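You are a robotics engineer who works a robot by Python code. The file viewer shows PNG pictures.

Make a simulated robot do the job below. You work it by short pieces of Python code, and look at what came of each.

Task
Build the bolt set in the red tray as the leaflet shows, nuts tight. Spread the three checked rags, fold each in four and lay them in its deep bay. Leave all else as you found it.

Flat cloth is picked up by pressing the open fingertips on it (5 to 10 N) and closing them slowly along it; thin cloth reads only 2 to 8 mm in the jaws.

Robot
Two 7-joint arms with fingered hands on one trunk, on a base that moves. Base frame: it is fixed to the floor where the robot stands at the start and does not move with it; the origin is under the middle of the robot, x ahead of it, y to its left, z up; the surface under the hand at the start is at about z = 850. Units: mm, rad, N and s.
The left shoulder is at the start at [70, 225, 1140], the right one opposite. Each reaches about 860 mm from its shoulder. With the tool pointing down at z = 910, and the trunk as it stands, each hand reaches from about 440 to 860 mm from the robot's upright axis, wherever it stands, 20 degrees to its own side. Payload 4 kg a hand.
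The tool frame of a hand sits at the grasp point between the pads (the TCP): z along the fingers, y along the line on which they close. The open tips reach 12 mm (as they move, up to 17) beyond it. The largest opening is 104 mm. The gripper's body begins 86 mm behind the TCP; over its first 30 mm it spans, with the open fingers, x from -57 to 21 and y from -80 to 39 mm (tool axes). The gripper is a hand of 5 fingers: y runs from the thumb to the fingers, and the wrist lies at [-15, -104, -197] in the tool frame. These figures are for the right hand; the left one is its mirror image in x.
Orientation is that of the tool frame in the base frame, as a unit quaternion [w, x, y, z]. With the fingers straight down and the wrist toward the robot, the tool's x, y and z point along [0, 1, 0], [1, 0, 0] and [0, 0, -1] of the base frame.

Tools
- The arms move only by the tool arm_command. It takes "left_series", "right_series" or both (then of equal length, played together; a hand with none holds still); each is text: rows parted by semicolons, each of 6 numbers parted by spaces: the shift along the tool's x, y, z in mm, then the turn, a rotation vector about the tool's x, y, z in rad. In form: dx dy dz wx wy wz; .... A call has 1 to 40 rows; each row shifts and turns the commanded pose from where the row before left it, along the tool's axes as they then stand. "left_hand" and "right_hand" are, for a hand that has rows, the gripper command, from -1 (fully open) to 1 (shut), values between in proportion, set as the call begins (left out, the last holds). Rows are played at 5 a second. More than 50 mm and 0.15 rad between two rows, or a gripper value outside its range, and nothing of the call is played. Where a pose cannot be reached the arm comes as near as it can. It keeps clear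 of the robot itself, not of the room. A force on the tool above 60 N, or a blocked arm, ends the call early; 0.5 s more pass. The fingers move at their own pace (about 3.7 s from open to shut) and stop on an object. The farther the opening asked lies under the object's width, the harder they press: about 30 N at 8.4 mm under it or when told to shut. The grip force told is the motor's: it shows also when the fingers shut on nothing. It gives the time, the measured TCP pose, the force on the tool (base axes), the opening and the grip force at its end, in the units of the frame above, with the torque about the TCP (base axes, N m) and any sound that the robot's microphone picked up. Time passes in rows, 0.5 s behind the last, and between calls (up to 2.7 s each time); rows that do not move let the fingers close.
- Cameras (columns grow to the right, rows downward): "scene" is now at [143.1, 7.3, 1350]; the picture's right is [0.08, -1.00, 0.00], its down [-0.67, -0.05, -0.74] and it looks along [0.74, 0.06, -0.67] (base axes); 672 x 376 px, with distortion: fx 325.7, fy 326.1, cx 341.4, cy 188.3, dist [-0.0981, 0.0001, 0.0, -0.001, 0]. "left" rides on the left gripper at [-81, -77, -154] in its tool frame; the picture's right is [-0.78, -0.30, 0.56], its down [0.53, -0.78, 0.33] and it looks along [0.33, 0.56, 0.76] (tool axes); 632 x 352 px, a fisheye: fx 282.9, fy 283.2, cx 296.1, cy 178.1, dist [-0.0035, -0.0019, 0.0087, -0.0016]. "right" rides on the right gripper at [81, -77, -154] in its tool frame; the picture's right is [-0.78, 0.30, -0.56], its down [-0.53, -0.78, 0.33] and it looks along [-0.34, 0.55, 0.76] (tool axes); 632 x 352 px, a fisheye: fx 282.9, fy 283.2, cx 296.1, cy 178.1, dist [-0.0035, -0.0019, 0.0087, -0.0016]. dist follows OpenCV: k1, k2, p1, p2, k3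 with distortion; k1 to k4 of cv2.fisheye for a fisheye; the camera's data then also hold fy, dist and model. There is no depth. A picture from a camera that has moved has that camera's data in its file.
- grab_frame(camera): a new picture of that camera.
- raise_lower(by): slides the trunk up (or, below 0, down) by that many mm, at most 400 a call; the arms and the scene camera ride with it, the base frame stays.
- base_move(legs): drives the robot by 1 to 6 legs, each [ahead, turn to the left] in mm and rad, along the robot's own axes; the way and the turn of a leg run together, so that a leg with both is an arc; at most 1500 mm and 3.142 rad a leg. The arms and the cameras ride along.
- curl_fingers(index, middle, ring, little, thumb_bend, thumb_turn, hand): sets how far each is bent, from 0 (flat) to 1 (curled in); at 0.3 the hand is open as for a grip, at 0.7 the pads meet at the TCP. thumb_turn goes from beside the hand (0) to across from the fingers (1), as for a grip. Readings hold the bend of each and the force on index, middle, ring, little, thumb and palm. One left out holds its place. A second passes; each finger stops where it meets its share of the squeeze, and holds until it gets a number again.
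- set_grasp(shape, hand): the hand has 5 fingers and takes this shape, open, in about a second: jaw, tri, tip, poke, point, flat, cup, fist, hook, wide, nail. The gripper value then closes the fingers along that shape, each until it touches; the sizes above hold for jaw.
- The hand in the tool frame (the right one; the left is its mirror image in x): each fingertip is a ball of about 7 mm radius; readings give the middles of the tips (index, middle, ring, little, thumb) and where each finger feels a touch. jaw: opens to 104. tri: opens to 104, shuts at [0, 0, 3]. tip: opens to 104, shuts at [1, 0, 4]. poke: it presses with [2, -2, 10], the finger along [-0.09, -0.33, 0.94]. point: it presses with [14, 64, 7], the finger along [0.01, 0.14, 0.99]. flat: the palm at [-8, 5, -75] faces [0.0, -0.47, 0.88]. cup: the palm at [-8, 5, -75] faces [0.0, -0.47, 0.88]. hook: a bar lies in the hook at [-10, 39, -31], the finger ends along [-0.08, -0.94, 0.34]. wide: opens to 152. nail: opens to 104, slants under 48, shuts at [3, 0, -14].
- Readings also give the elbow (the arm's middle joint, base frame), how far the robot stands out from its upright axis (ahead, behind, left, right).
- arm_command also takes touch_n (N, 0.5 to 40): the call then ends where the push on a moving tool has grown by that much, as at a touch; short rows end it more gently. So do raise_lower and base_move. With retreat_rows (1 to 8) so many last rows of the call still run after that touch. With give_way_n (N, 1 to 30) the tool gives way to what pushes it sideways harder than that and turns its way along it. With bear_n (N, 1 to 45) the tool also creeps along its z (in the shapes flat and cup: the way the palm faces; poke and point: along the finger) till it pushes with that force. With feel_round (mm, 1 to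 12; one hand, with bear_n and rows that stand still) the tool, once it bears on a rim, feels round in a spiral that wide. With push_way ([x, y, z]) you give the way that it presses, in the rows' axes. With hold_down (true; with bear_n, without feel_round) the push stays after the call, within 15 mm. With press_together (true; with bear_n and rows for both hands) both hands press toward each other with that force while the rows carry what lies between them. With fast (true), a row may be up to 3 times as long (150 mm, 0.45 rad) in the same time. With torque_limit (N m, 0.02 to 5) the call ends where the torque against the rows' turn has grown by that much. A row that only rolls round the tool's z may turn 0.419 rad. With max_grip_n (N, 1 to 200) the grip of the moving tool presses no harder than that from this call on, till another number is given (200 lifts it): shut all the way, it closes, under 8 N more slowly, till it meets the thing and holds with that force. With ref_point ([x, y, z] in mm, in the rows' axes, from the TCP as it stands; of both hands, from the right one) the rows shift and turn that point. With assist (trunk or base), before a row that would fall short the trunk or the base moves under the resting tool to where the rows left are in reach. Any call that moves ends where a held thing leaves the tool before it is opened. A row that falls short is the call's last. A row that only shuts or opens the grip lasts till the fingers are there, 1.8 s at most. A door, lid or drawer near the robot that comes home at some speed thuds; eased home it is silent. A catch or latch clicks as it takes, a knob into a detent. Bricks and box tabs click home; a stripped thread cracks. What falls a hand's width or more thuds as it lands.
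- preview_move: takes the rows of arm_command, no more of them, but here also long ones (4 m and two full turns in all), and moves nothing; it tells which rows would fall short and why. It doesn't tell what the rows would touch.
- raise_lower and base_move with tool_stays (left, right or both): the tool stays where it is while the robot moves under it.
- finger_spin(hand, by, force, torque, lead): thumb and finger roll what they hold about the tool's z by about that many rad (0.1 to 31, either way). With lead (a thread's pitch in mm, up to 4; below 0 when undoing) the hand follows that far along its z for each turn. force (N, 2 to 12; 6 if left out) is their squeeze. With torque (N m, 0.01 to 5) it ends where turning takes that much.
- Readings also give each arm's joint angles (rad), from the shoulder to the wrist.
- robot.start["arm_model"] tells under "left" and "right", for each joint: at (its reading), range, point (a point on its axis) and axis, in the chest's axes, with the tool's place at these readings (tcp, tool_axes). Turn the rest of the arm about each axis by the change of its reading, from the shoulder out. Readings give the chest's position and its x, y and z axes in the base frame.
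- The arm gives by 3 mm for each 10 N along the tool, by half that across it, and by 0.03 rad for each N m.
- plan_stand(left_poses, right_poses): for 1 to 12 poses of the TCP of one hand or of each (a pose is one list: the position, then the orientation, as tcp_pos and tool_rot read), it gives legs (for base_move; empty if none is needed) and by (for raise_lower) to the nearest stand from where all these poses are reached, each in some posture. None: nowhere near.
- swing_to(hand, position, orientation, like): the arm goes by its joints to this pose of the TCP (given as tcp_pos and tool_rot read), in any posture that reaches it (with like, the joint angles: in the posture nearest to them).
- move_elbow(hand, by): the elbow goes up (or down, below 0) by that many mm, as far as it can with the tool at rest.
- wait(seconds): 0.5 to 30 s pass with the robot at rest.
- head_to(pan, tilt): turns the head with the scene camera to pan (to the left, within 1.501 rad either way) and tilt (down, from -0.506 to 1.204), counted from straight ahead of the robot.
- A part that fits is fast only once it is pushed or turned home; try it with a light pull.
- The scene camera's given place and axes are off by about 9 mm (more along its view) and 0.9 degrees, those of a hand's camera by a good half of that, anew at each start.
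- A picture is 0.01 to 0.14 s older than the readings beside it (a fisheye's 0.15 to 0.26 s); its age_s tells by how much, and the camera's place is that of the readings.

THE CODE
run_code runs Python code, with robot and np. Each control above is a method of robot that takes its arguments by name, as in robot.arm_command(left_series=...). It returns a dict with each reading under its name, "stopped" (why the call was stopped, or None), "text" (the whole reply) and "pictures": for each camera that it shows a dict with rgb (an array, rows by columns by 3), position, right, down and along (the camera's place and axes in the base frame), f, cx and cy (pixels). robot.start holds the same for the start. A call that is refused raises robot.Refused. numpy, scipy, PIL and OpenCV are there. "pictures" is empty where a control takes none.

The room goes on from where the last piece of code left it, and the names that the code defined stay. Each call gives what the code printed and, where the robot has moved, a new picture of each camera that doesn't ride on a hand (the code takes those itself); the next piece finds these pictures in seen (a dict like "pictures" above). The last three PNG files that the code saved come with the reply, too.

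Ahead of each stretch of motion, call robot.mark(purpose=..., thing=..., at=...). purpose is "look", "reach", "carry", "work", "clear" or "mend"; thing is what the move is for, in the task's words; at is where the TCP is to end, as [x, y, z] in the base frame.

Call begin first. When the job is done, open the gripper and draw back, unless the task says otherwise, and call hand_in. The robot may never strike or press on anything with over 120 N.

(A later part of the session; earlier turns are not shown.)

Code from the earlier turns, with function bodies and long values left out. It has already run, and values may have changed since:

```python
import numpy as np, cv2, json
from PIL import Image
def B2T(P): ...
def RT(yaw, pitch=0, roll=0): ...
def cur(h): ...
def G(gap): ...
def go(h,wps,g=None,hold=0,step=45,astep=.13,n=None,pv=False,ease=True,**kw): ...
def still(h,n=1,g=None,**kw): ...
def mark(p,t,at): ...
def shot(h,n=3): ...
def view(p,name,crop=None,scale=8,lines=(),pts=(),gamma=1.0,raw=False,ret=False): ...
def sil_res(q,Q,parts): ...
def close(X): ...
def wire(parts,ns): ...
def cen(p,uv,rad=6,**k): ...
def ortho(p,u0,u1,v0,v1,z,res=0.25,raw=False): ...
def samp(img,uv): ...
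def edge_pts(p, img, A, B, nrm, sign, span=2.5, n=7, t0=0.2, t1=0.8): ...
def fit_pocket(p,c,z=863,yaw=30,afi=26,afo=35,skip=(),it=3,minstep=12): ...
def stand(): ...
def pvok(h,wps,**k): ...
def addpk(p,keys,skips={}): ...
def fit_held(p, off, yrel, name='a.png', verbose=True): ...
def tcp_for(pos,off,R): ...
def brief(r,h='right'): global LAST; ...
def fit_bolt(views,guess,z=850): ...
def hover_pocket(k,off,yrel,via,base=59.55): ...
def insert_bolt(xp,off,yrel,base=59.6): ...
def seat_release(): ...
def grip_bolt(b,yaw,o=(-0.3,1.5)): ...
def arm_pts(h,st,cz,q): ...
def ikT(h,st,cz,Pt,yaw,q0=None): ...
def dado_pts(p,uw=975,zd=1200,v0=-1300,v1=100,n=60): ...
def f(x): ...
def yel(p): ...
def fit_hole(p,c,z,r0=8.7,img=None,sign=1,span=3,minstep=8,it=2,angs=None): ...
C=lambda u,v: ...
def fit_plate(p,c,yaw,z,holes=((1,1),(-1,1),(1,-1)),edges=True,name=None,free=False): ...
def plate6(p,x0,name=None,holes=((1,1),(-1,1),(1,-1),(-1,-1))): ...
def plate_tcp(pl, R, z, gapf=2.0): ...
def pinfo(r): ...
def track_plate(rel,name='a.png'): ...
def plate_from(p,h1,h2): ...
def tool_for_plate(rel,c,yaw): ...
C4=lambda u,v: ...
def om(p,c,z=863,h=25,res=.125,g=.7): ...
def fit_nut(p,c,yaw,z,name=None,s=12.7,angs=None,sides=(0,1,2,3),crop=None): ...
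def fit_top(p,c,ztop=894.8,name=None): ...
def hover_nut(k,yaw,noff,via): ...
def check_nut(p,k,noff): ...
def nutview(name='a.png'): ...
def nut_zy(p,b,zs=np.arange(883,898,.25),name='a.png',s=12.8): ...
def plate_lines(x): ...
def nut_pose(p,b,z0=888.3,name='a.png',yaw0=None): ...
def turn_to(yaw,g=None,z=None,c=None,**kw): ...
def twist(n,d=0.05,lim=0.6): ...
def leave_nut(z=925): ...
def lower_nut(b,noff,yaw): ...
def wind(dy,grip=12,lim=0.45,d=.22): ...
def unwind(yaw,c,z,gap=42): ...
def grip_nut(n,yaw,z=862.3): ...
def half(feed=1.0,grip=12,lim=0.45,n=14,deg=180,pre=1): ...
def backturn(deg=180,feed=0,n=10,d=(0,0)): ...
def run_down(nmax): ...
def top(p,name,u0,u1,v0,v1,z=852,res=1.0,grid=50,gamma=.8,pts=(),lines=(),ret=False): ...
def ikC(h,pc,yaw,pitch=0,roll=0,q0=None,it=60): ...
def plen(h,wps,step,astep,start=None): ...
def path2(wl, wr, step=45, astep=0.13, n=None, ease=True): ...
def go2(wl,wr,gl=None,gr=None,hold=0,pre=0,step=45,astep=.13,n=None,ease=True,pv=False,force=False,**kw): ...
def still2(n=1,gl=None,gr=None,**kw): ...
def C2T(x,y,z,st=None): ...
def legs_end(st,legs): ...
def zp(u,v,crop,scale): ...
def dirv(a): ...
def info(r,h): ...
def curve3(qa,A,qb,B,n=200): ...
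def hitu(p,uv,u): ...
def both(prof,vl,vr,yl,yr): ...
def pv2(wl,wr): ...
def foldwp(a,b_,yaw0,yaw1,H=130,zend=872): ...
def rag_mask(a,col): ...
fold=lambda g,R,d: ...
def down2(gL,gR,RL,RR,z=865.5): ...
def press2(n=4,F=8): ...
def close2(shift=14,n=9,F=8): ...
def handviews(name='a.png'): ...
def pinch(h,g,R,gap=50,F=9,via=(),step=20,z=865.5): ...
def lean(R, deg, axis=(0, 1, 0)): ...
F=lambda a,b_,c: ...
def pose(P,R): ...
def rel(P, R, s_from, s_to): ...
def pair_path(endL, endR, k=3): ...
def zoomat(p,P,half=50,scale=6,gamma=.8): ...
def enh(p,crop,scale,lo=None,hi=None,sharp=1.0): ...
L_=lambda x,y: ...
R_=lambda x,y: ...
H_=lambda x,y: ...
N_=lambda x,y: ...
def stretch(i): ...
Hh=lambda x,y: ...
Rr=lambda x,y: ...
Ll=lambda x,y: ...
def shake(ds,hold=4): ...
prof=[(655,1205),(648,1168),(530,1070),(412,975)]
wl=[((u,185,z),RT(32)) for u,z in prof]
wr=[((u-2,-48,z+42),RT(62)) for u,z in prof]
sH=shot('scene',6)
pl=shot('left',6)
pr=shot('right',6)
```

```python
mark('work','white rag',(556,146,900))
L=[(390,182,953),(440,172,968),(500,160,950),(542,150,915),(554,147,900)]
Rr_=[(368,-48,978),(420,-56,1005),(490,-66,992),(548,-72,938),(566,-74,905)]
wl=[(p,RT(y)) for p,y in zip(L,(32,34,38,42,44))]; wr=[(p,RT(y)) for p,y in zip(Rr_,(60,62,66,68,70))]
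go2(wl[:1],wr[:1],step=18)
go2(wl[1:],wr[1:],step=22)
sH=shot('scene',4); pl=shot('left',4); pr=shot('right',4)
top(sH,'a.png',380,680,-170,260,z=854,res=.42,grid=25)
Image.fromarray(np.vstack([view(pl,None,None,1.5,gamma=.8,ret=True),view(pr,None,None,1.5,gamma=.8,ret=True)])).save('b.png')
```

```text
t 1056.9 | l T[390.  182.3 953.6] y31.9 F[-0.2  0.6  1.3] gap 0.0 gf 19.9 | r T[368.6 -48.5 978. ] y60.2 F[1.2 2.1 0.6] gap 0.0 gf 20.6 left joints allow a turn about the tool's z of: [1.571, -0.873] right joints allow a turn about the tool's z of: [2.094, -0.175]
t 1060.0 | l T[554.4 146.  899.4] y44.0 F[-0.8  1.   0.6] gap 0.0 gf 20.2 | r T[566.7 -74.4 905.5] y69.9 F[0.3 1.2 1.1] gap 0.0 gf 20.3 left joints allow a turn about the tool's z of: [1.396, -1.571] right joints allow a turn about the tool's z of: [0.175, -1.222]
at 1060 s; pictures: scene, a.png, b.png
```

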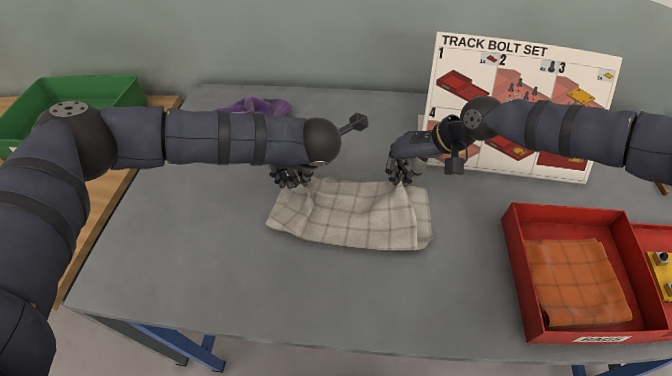

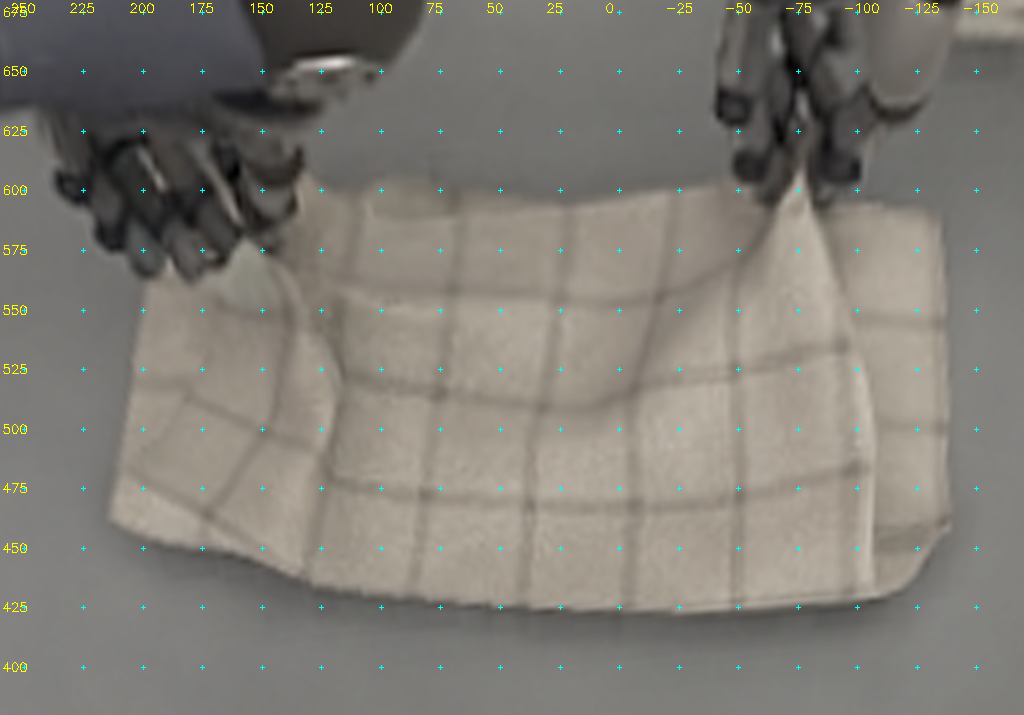

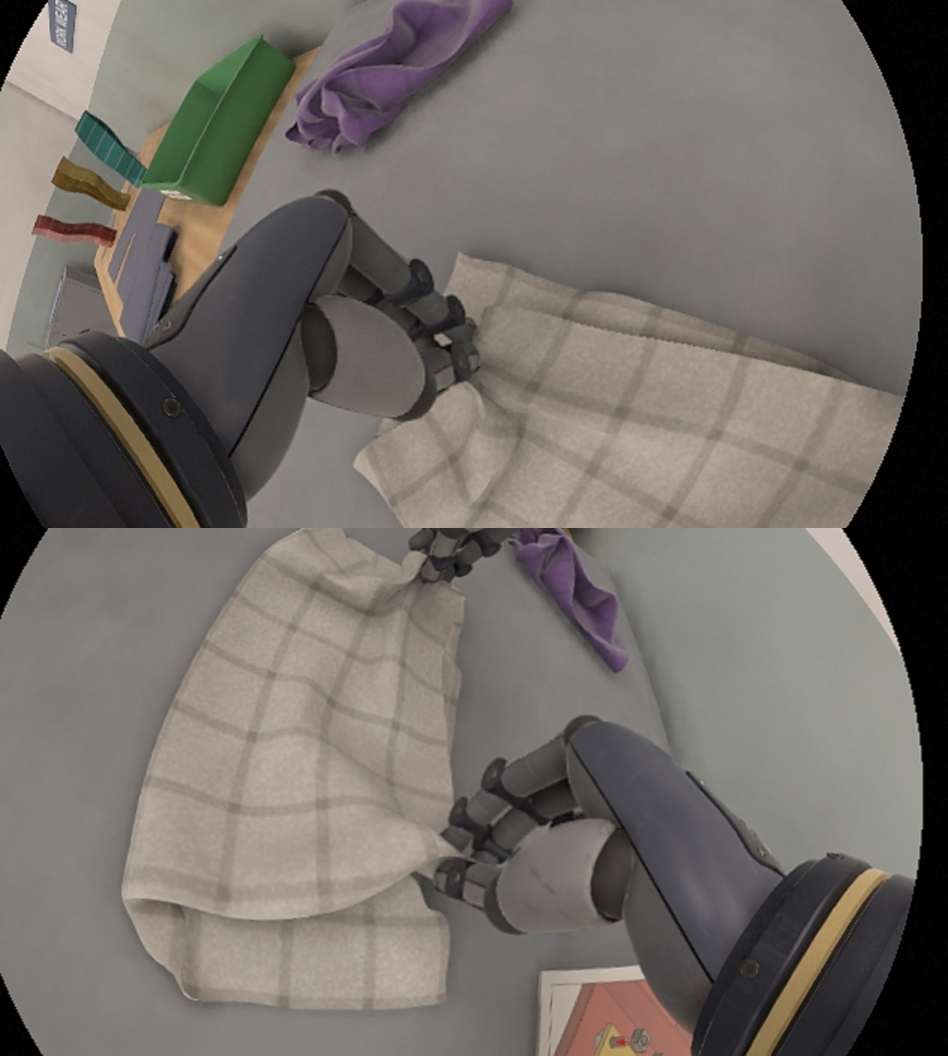

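```python
mark('work','white rag',(584,-122,866))
wl=[((556,122,908),RT(44)),((557,114,905),RT(44))]
wr=[((580,-108,912),RT(72,2)),((585,-122,885),RT(72,4))]
go2(wl,wr,step=14)
sH=shot('scene',3); pr=shot('right',3)
top(sH,'a.png',380,680,-190,240,z=854,res=.42,grid=25)
view(pr,'b.png',(60,60,400,350),3,gamma=.8)
```

```text
t 1061.7 | l T[557.2 113.9 905.3] y44.0 F[0.4 1.4 1.2] gap 0.0 gf 20.0 | r T[ 584.7 -121.7  885. ] y71.9 F[0.3 2.2 2. ] gap 0.0 gf 20.2 left joints allow a turn about the tool's z of: [1.396, -1.92] right joints allow a turn about the tool's z of: [0.349, -1.047]
at 1062 s; pictures: scene, a.png, b.png
```

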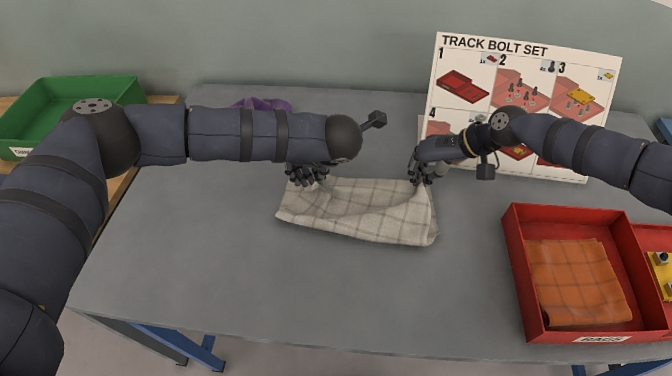

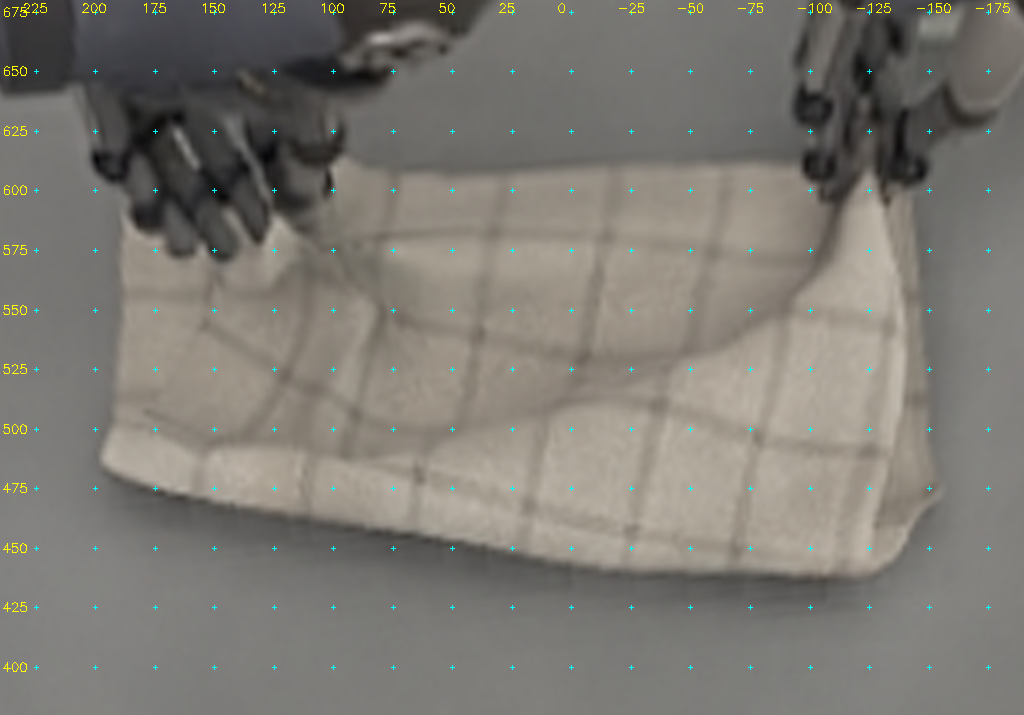

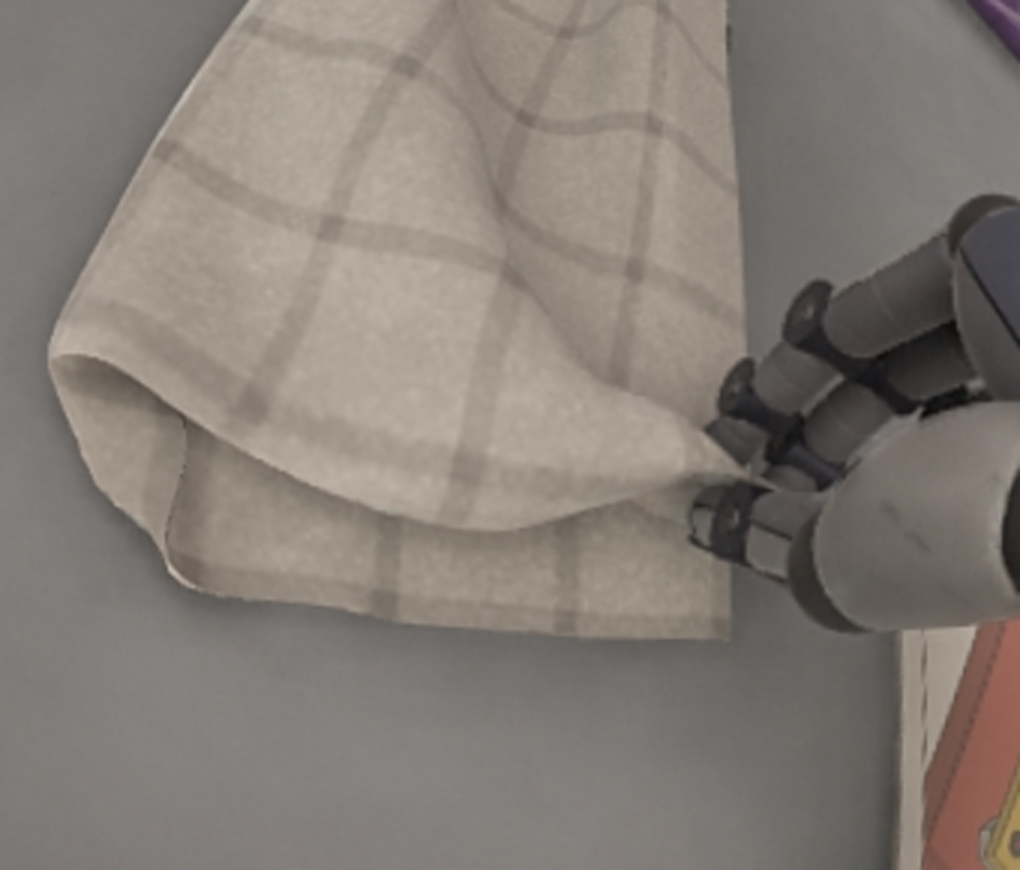

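```python
go('right',[((588,-124,867),RT(72,4))],step=10)
still('right',3,bear_n=4)
go('right',[((594,-105,865.5),RT(72,4))],g=G(40),n=5,ease=False)
go('left',[((548,128,890),RT(44,0)),((552,136,874),RT(44,0))],step=10)
sH=shot('scene',3); pr=shot('right',3); pl=shot('left',3)
top(sH,'a.png',380,680,-190,240,z=854,res=.42,grid=25)
view(pr,'b.png',(60,60,400,350),3,gamma=.8); view(pl,'c.png',(200,100,620,350),2.5,gamma=.8)
```

```text
t 1062.7 | r T[ 587.6 -123.2  867.4] y71.9 F[-1.5  2.8  2.1] gap 0.0 gf 20.2 right joints allow a turn about the tool's z of: [0.349, -0.873]
t 1063.7 | r T[ 587.7 -123.4  865.3] y71.9 F[-0.9  2.7  2.7] gap 0.0 gf 20.1 right joints allow a turn about the tool's z of: [0.349, -0.873]
t 1065.1 | r T[ 593.9 -105.5  865.6] y71.9 F[2.2 1.4 0.1] gap 40.8 gf 0.0 right joints allow a turn about the tool's z of: [0.349, -0.698]
t 1066.9 | l T[551.7 136.  874.2] y44.1 F[0.6 0.1 1.6] gap 0.0 gf 19.8 left joints allow a turn about the tool's z of: [1.396, -1.92]
at 1067 s; pictures: scene, a.png, b.png, c.png
```

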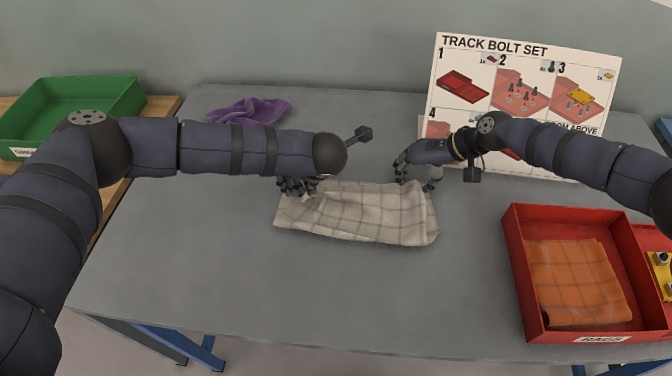

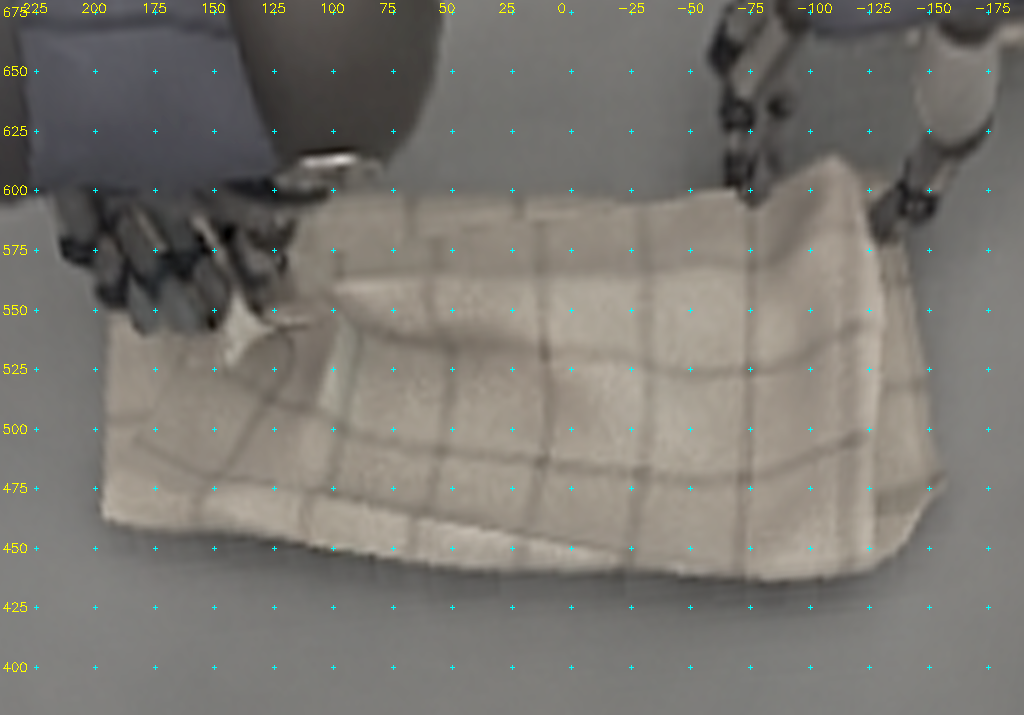

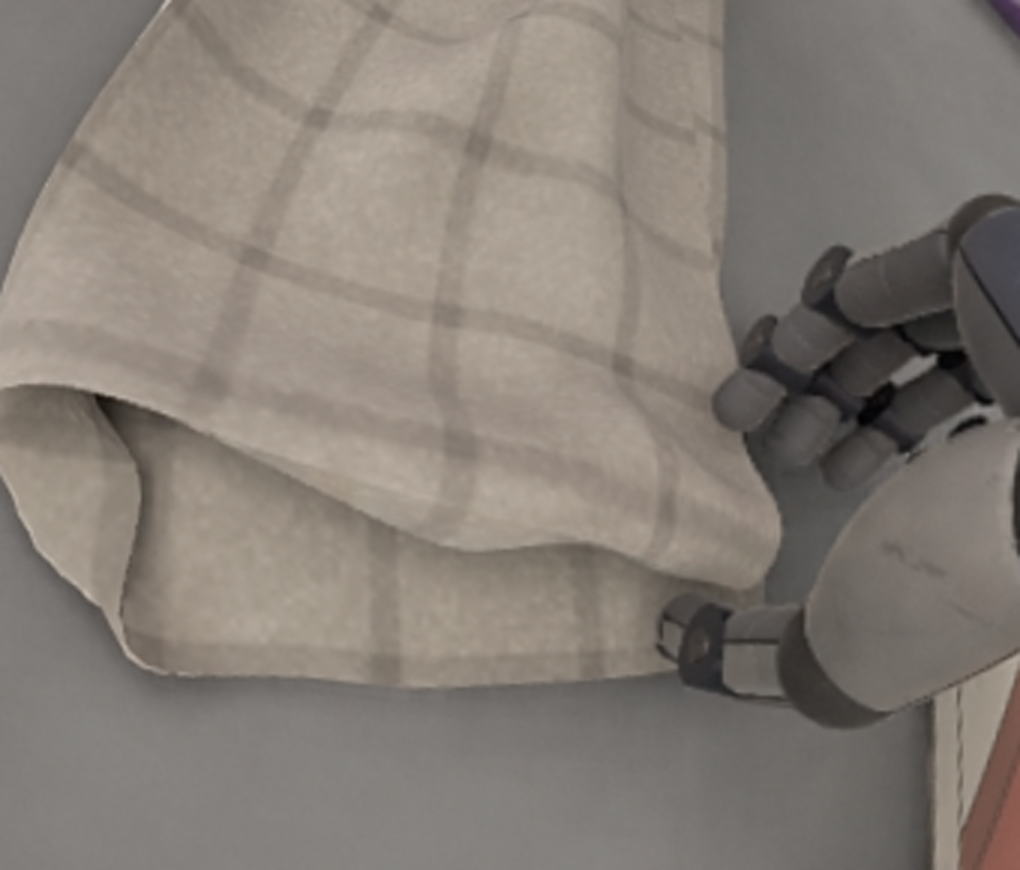

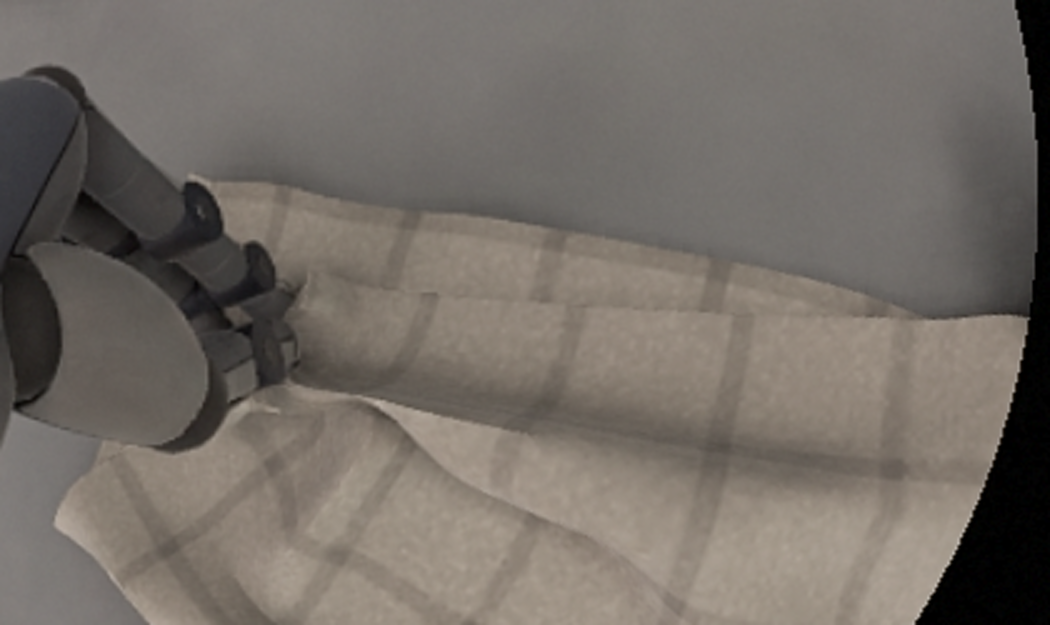

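```python
mark('mend','white rag',(282,-112,875))
go('right',[((590,-106,872),RT(72,2)),((583,-107,869),RT(74,.7))],step=8)
r=still('right',7,g=1,max_grip_n=7); info(r,'right')
pl,pr=handviews('a.png')
L=[(548,136,905),(510,140,955),(450,144,978),(390,148,950),(350,150,905),(338,150,882)]
Rr_=[(578,-102,910),(520,-97,985),(440,-92,1018),(360,-86,985),(302,-82,925),(284,-80,884)]
wl=[(p,RT(y)) for p,y in zip(L,(44,40,35,28,22,20))]; wr=[(p,RT(y)) for p,y in zip(Rr_,(74,72,68,62,56,52))]
print(pv2(wl,wr))
```

```text
t 1067.8 | r T[ 583.7 -107.   869.7] y74.1 F[1.5 2.3 0.6] gap 40.6 gf 0.1 right joints allow a turn about the tool's z of: [0.349, -0.873]
t 1071.6 | r T[ 583.7 -106.8  869.6] y74.1 F[0.9 3.3 1.1] gap 0.0 gf 6.9 right joints allow a turn about the tool's z of: [0.349, -0.873]
   right [[7.0, 3.2, 3.8], [-11.5, 2.2, 5.9], [0.6, -9.3, 4.4]] [0.1, 0.1, 0.1, 0.1, 0.0, 0.0] [1.13, 2.85, 0.81]
every row is in reach
at 1072 s; pictures: scene, a.png
```

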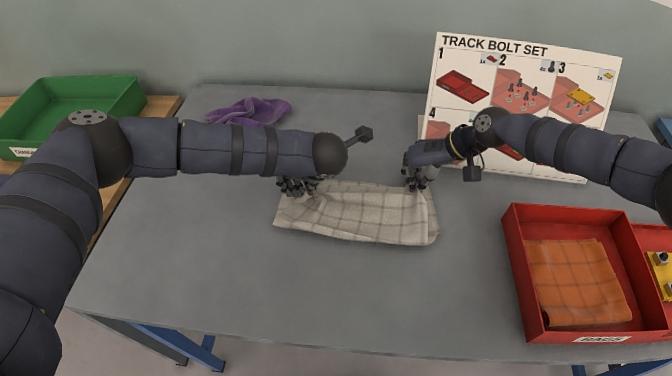

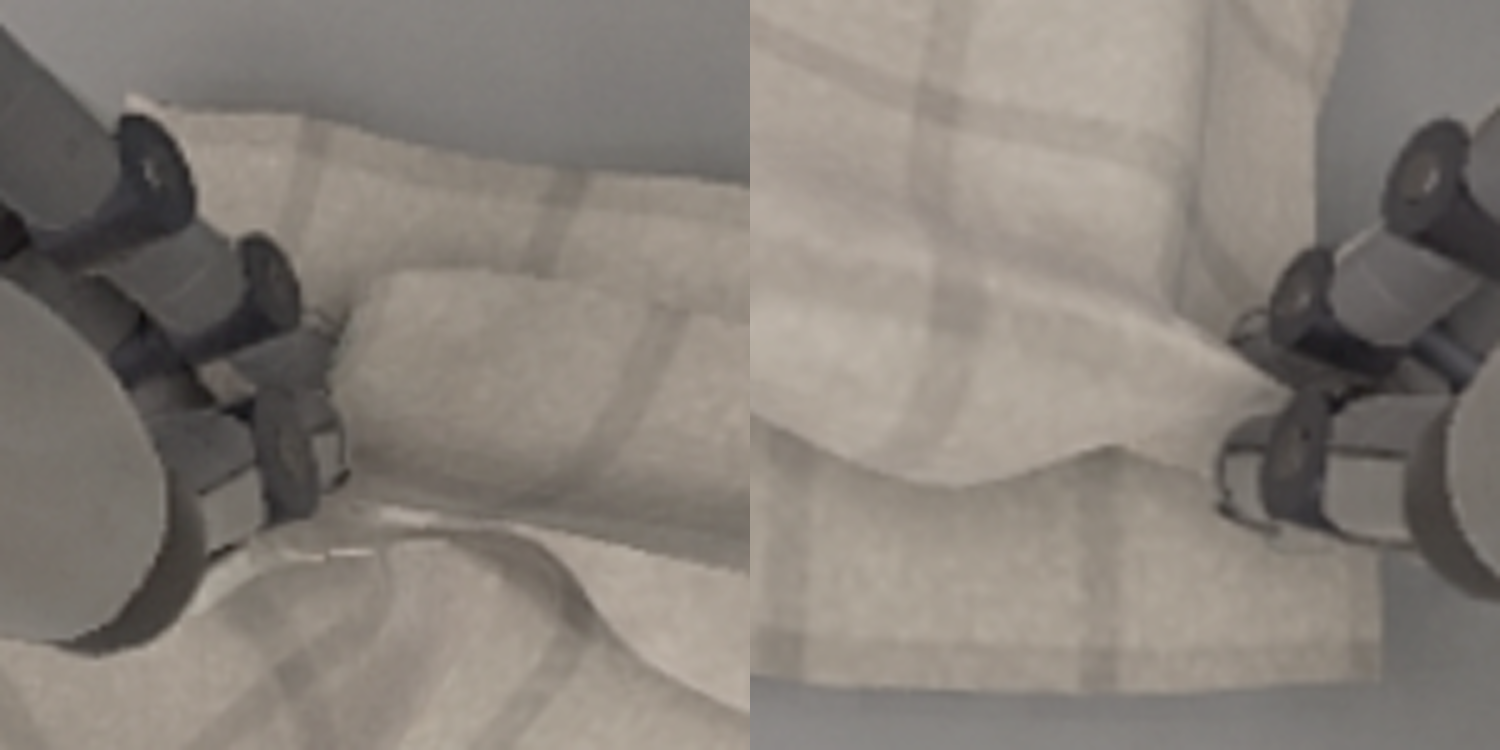

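```python
Rr_=[(578,-104,910),(520,-100,985),(440,-97,1018),(360,-93,985),(302,-90,925),(284,-88,884)]
wr=[(p,RT(y)) for p,y in zip(Rr_,(74,72,68,62,56,52))]
go2(wl,wr,gl=1,gr=1,max_grip_n=10,step=26)
sH=shot('scene',4); pl=shot('left',3); pr=shot('right',3)
top(sH,'a.png',230,680,-210,260,z=853,res=.46,grid=25)
Image.fromarray(np.vstack([view(pl,None,None,1.5,gamma=.8,ret=True),view(pr,None,None,1.5,gamma=.8,ret=True)])).save('b.png')
```

```text
t 1075.6 | l T[337.5 149.8 881.8] y19.9 F[0.1 0.1 0.6] gap 0.0 gf 10.6 | r T[283.4 -88.7 883.7] y52.2 F[0.4 3.1 1.4] gap 0.0 gf 10.0 left joints allow a turn about the tool's z of: [1.396, -0.873] right joints allow a turn about the tool's z of: [1.222, -0.698]
at 1076 s; pictures: scene, a.png, b.png
```

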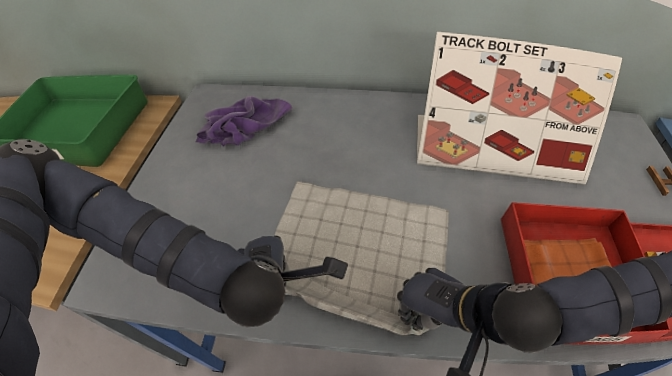

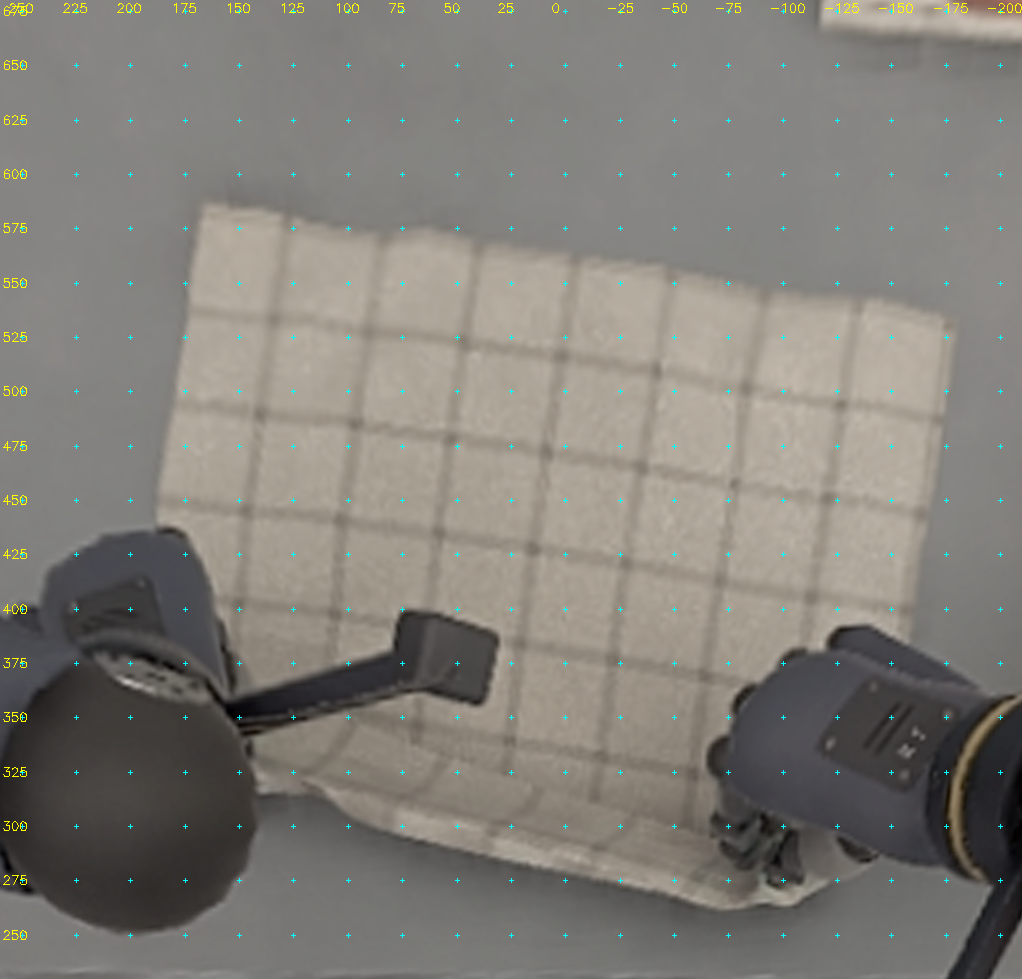

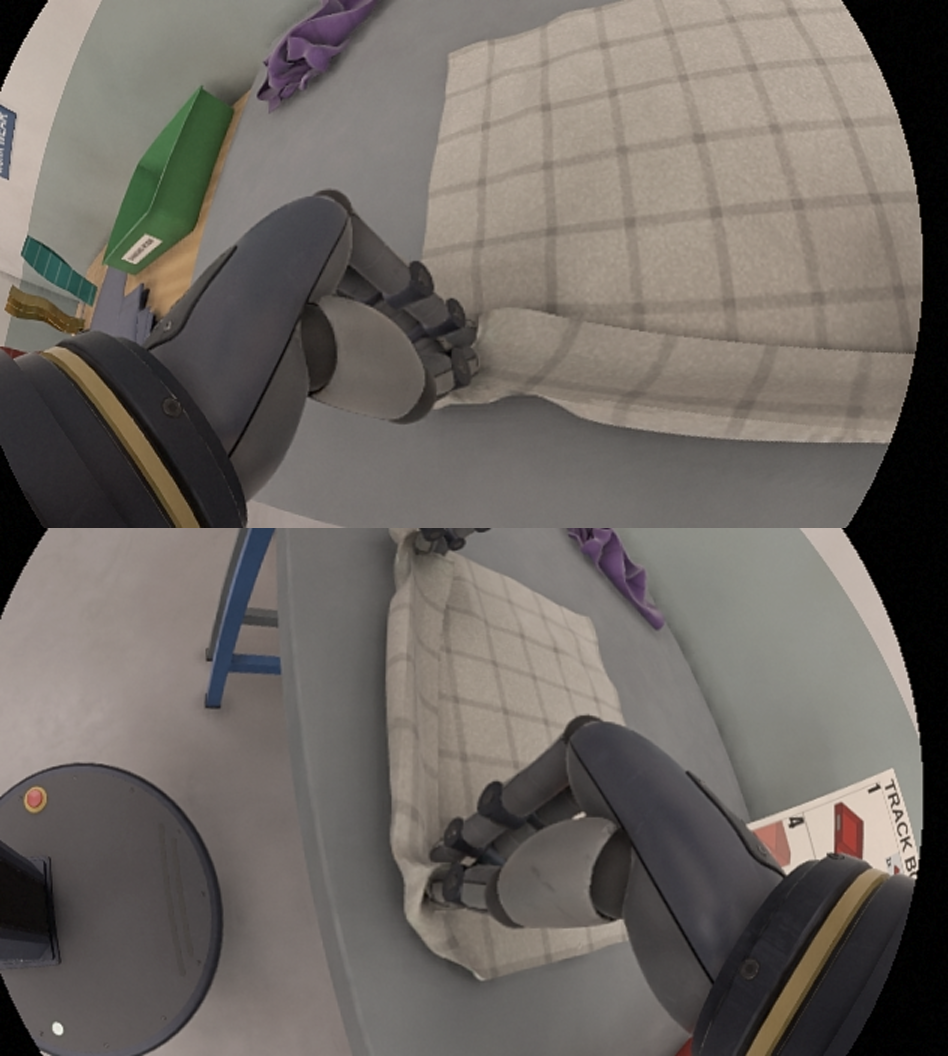

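```python
go2([((352,152,880),RT(15))],[((280,-90,882),RT(45))],step=10)
r=brief(robot.base_move(legs=[[-48,0]]),'both'); print(stand())
sH=shot('scene',3); pl=shot('left',3); pr=shot('right',3)
top(sH,'a.png',180,630,-210,260,z=853,res=.5,grid=25)
Image.fromarray(np.vstack([view(pl,None,None,1.5,gamma=.8,ret=True),view(pr,None,None,1.5,gamma=.8,ret=True)])).save('b.png')
```

```text
t 1076.5 | l T[351.9 152.5 880.3] y15.2 F[ 0.  -1.8  0.3] gap 0.0 gf 10.0 | r T[281.4 -88.8 883. ] y44.7 F[0.3 5.2 0.5] gap 0.0 gf 10.0 left joints allow a turn about the tool's z of: [1.396, -1.047] right joints allow a turn about the tool's z of: [1.047, -0.873]
t 1078.0 | l T[305.1 152.3 879.8] y15.2 F[-0.9 -2.8  1. ] gap 0.0 gf 10.0 | r T[233.8 -89.7 882.4] y44.7 F[0.9 3.6 0.1] gap 0.0 gf 10.2
(np.float64(-70.01784684715217), np.float64(-3.5144164364432777), np.float64(0.004682369560275457))
at 1078 s; pictures: scene, a.png, b.png
```

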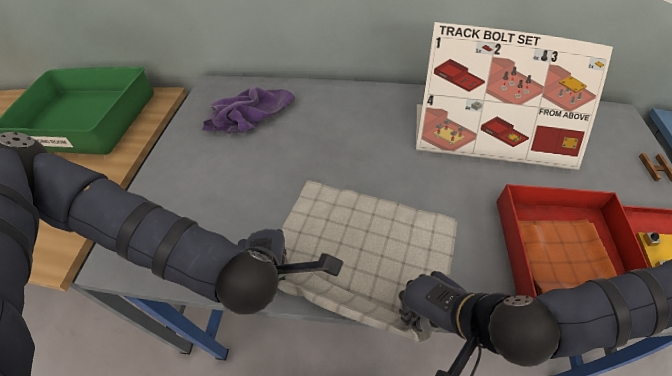

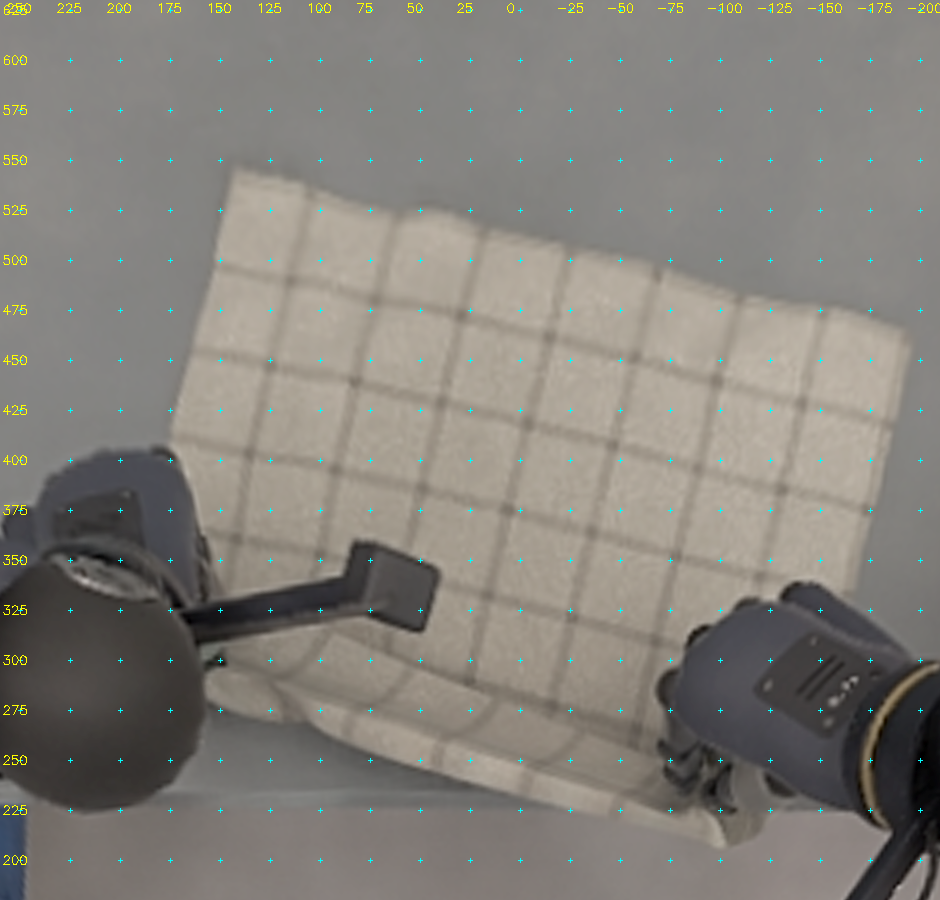

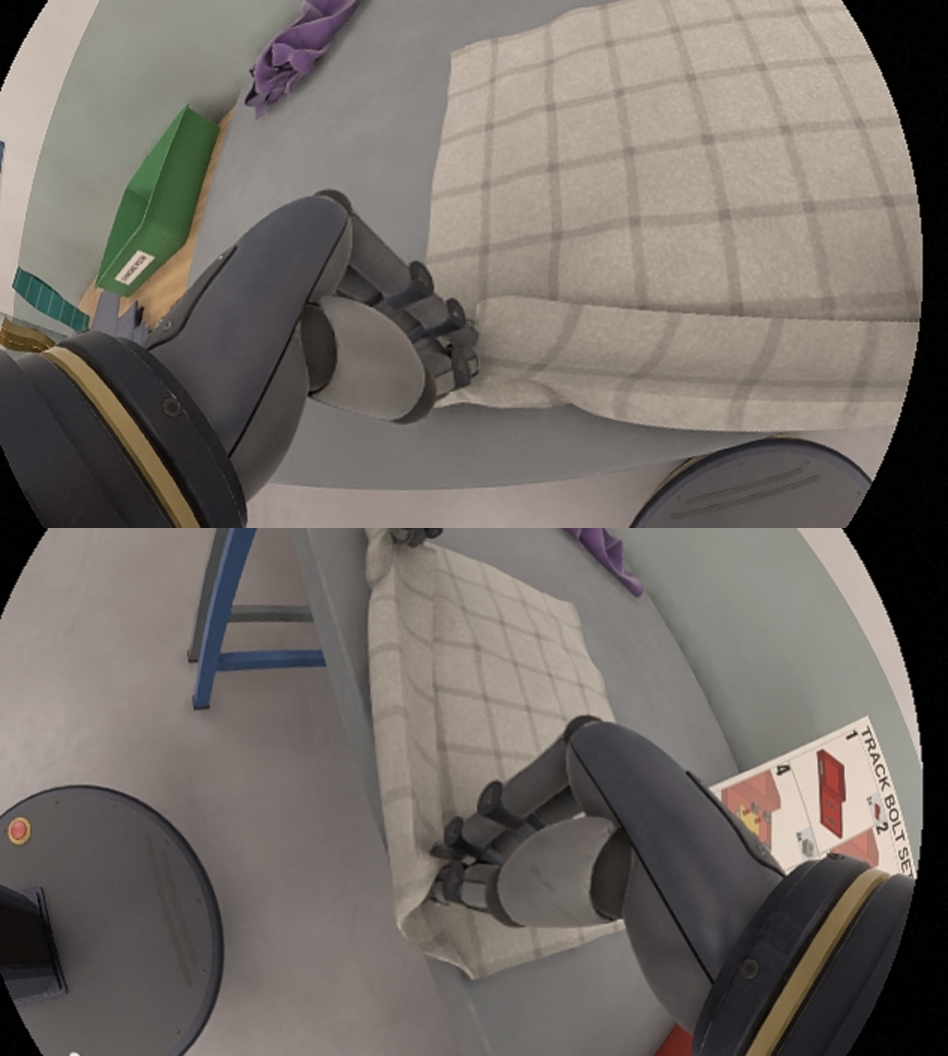

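```python
mark('mend','white rag',(524,128,863))
go('left',[((296,153,884),RT(12)),((300,152,925),RT(5))],g=G(34),n=6)
w=[((420,140,935),RT(-8)),((518,128,895),RT(-13,.5)),((522,127,864),RT(-13,.5))]
assert pvok('left',w); go('left',w,g=G(8),step=30)
still('left',3,bear_n=5)
go('right',[((230,-92,886),RT(45)),((238,-92,930),RT(40))],g=G(34),n=6)
w=[((340,-125,940),RT(10)),((448,-158,895),RT(-13,.5)),((452,-160,864),RT(-13,.5))]
assert pvok('right',w); go('right',w,g=G(8),step=30)
sH=shot('scene',4); top(sH,'a.png',180,630,-230,260,z=853,res=.5,grid=25)
```

```text
t 1079.7 | l T[298.7 152.2 925.7] y5.0 F[-0.7  0.7  0.4] gap 33.8 gf 0.0 left joints allow a turn about the tool's z of: [1.047, -1.047]
t 1082.1 | l T[522.7 126.9 863.6] y-13.0 F[-1.1  0.7  1.2] gap 7.5 gf 0.1 left joints allow a turn about the tool's z of: [0.524, -2.443]
t 1082.8 | l T[522.8 126.7 862.3] y-13.0 F[-1.3  0.6  3.1] gap 7.5 gf 0.1 left joints allow a turn about the tool's z of: [0.524, -2.443]
t 1083.9 | r T[234.7 -92.  907.7] y42.6 F[-0.4  1.9 -1.3] gap 32.1 gf 0.0 right hand out of reach, approached as far as the arm can: row 4 (row 4: joint 4 at its end (1 is at the shoulder); short by 8.0 mm and 0.017 rad) right joints allow a turn about the tool's z of: [0.0, -0.873]
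t 1086.5 | r T[ 452.  -160.6  864.1] y-12.8 F[0.7 2.1 1.6] gap 7.1 gf 0.0 right joints allow a turn about the tool's z of: [1.745, -1.047]
at 1087 s; pictures: scene, a.png
```

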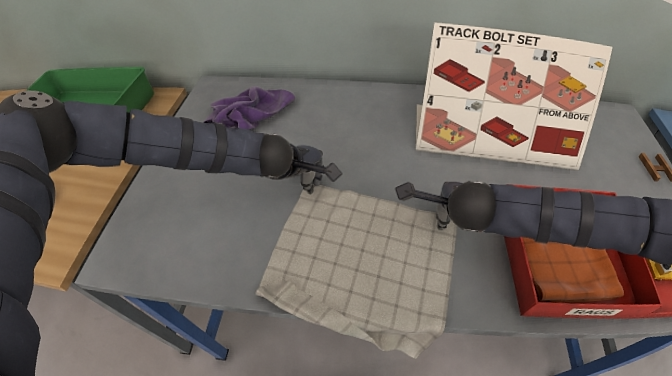

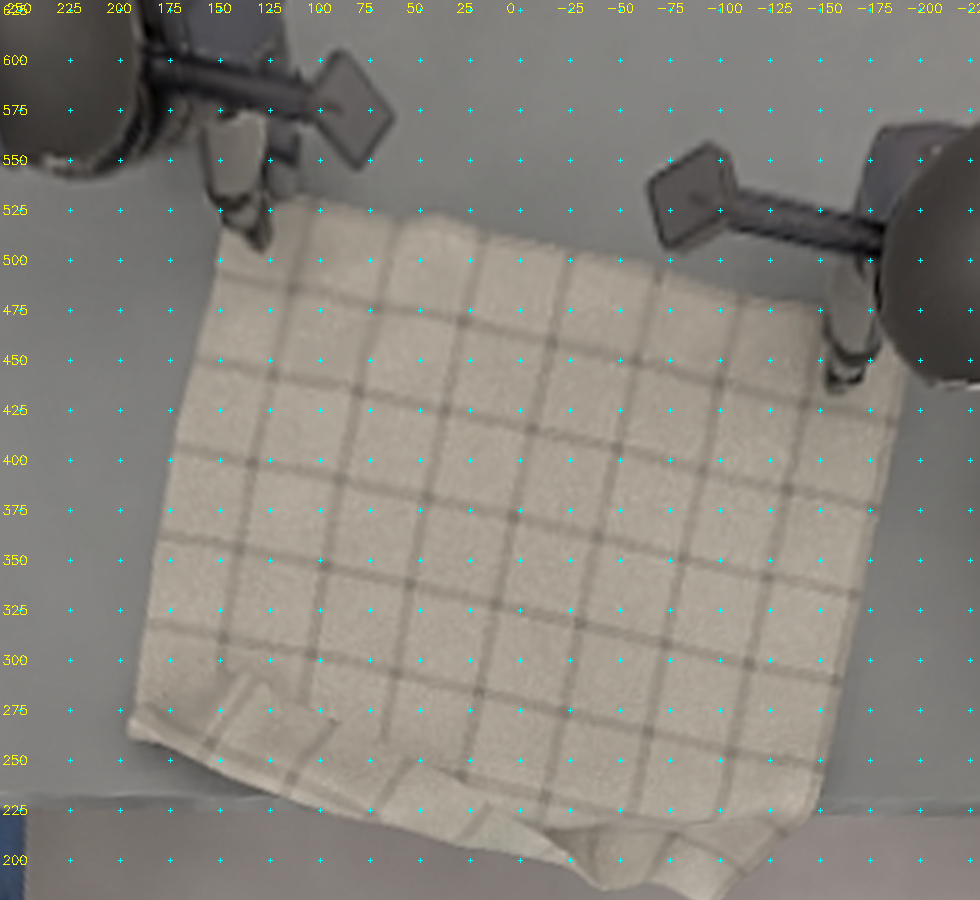

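```python
mark('mend','white rag',(615,244,863))
press2(3,5)
zl=B2T(cur('left')[0])[2]; zr=B2T(cur('right')[0])[2]
wl,wr=pair_path(((617,244,zl),RT(1,.5)),((617,-52,zr),RT(1,.5)))
go2(wl,wr,step=16,bear_n=5)
sH=shot('scene',6); top(sH,'a.png',220,680,-150,340,z=853,res=.5,grid=25)
view(sH,'b.png',(160,240,420,340),5)
```

```text
t 1087.6 | l T[522.4 126.6 862.2] y-13.0 F[-0.8  0.1  3.8] gap 8.2 gf 0.0 | r T[ 451.6 -160.5  863.1] y-12.8 F[0.4 1.9 5.7] gap 7.7 gf 0.1 left joints allow a turn about the tool's z of: [0.524, -2.443] right joints allow a turn about the tool's z of: [1.745, -1.047]
t 1091.1 | l T[617.1 244.1 862.5] y0.7 F[-1.3 -1.2  3.3] gap 5.8 gf 0.1 | r T[617.2 -53.2 863.1] y0.6 F[-0.5  0.6  5.7] gap 9.0 gf 0.1 left joints allow a turn about the tool's z of: [0.175, -1.396] right joints allow a turn about the tool's z of: [1.047, -0.524]
at 1091 s; pictures: scene, a.png, b.png
```

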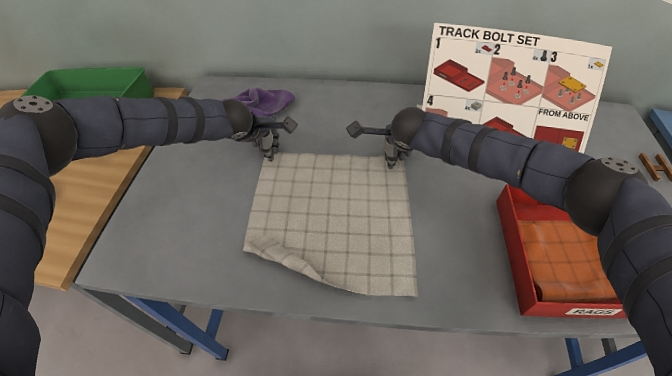

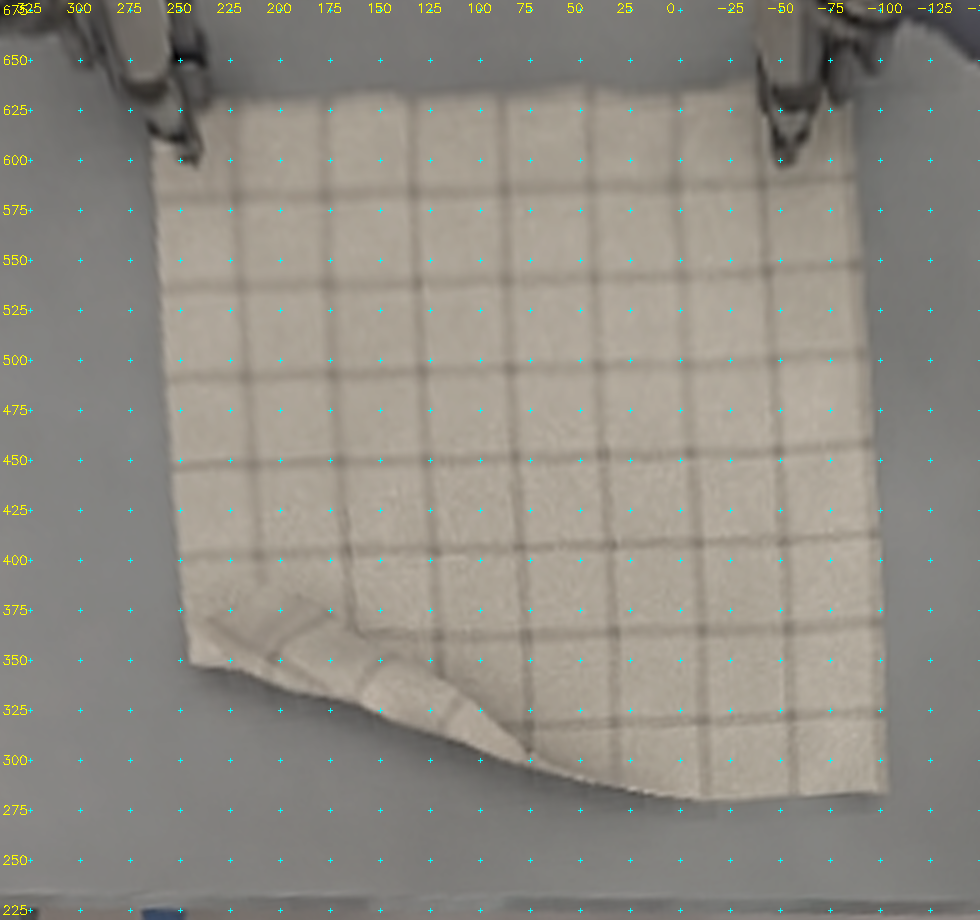

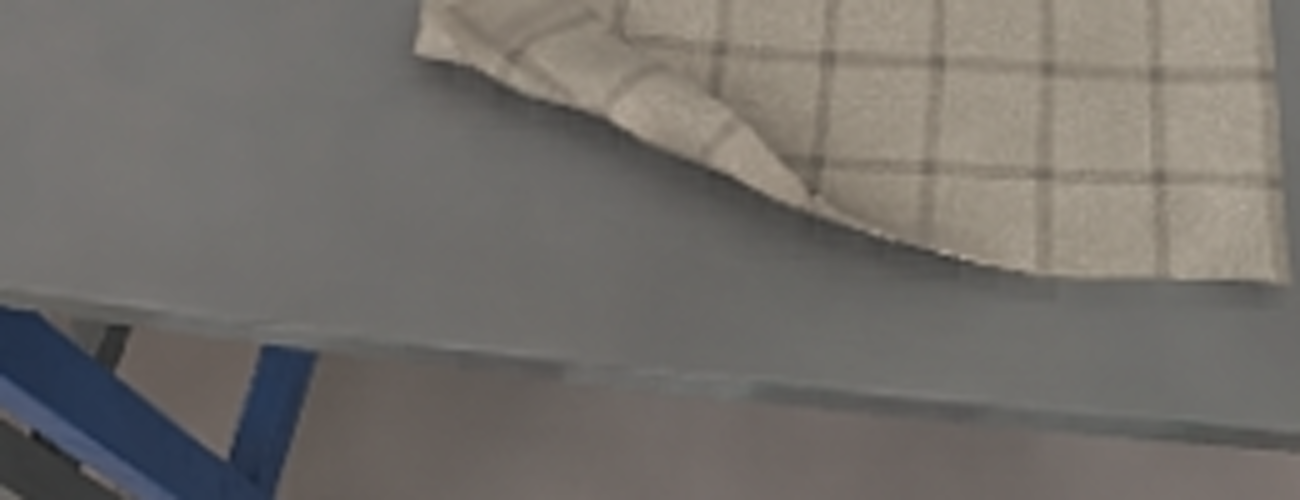

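```python
sH=shot('scene',20)
Image.fromarray(enh(sH,(235,222,345,292),11,sharp=.7)).save('a.png')
a=top(sH,None,270,430,40,270,z=855,res=.22,grid=20,ret=True,gamma=1); g=a.astype(float); Image.fromarray(np.clip((g-100)*3,0,255).astype(np.uint8)).save('b.png')
```

```text
at 1091 s; pictures: a.png, b.png
```

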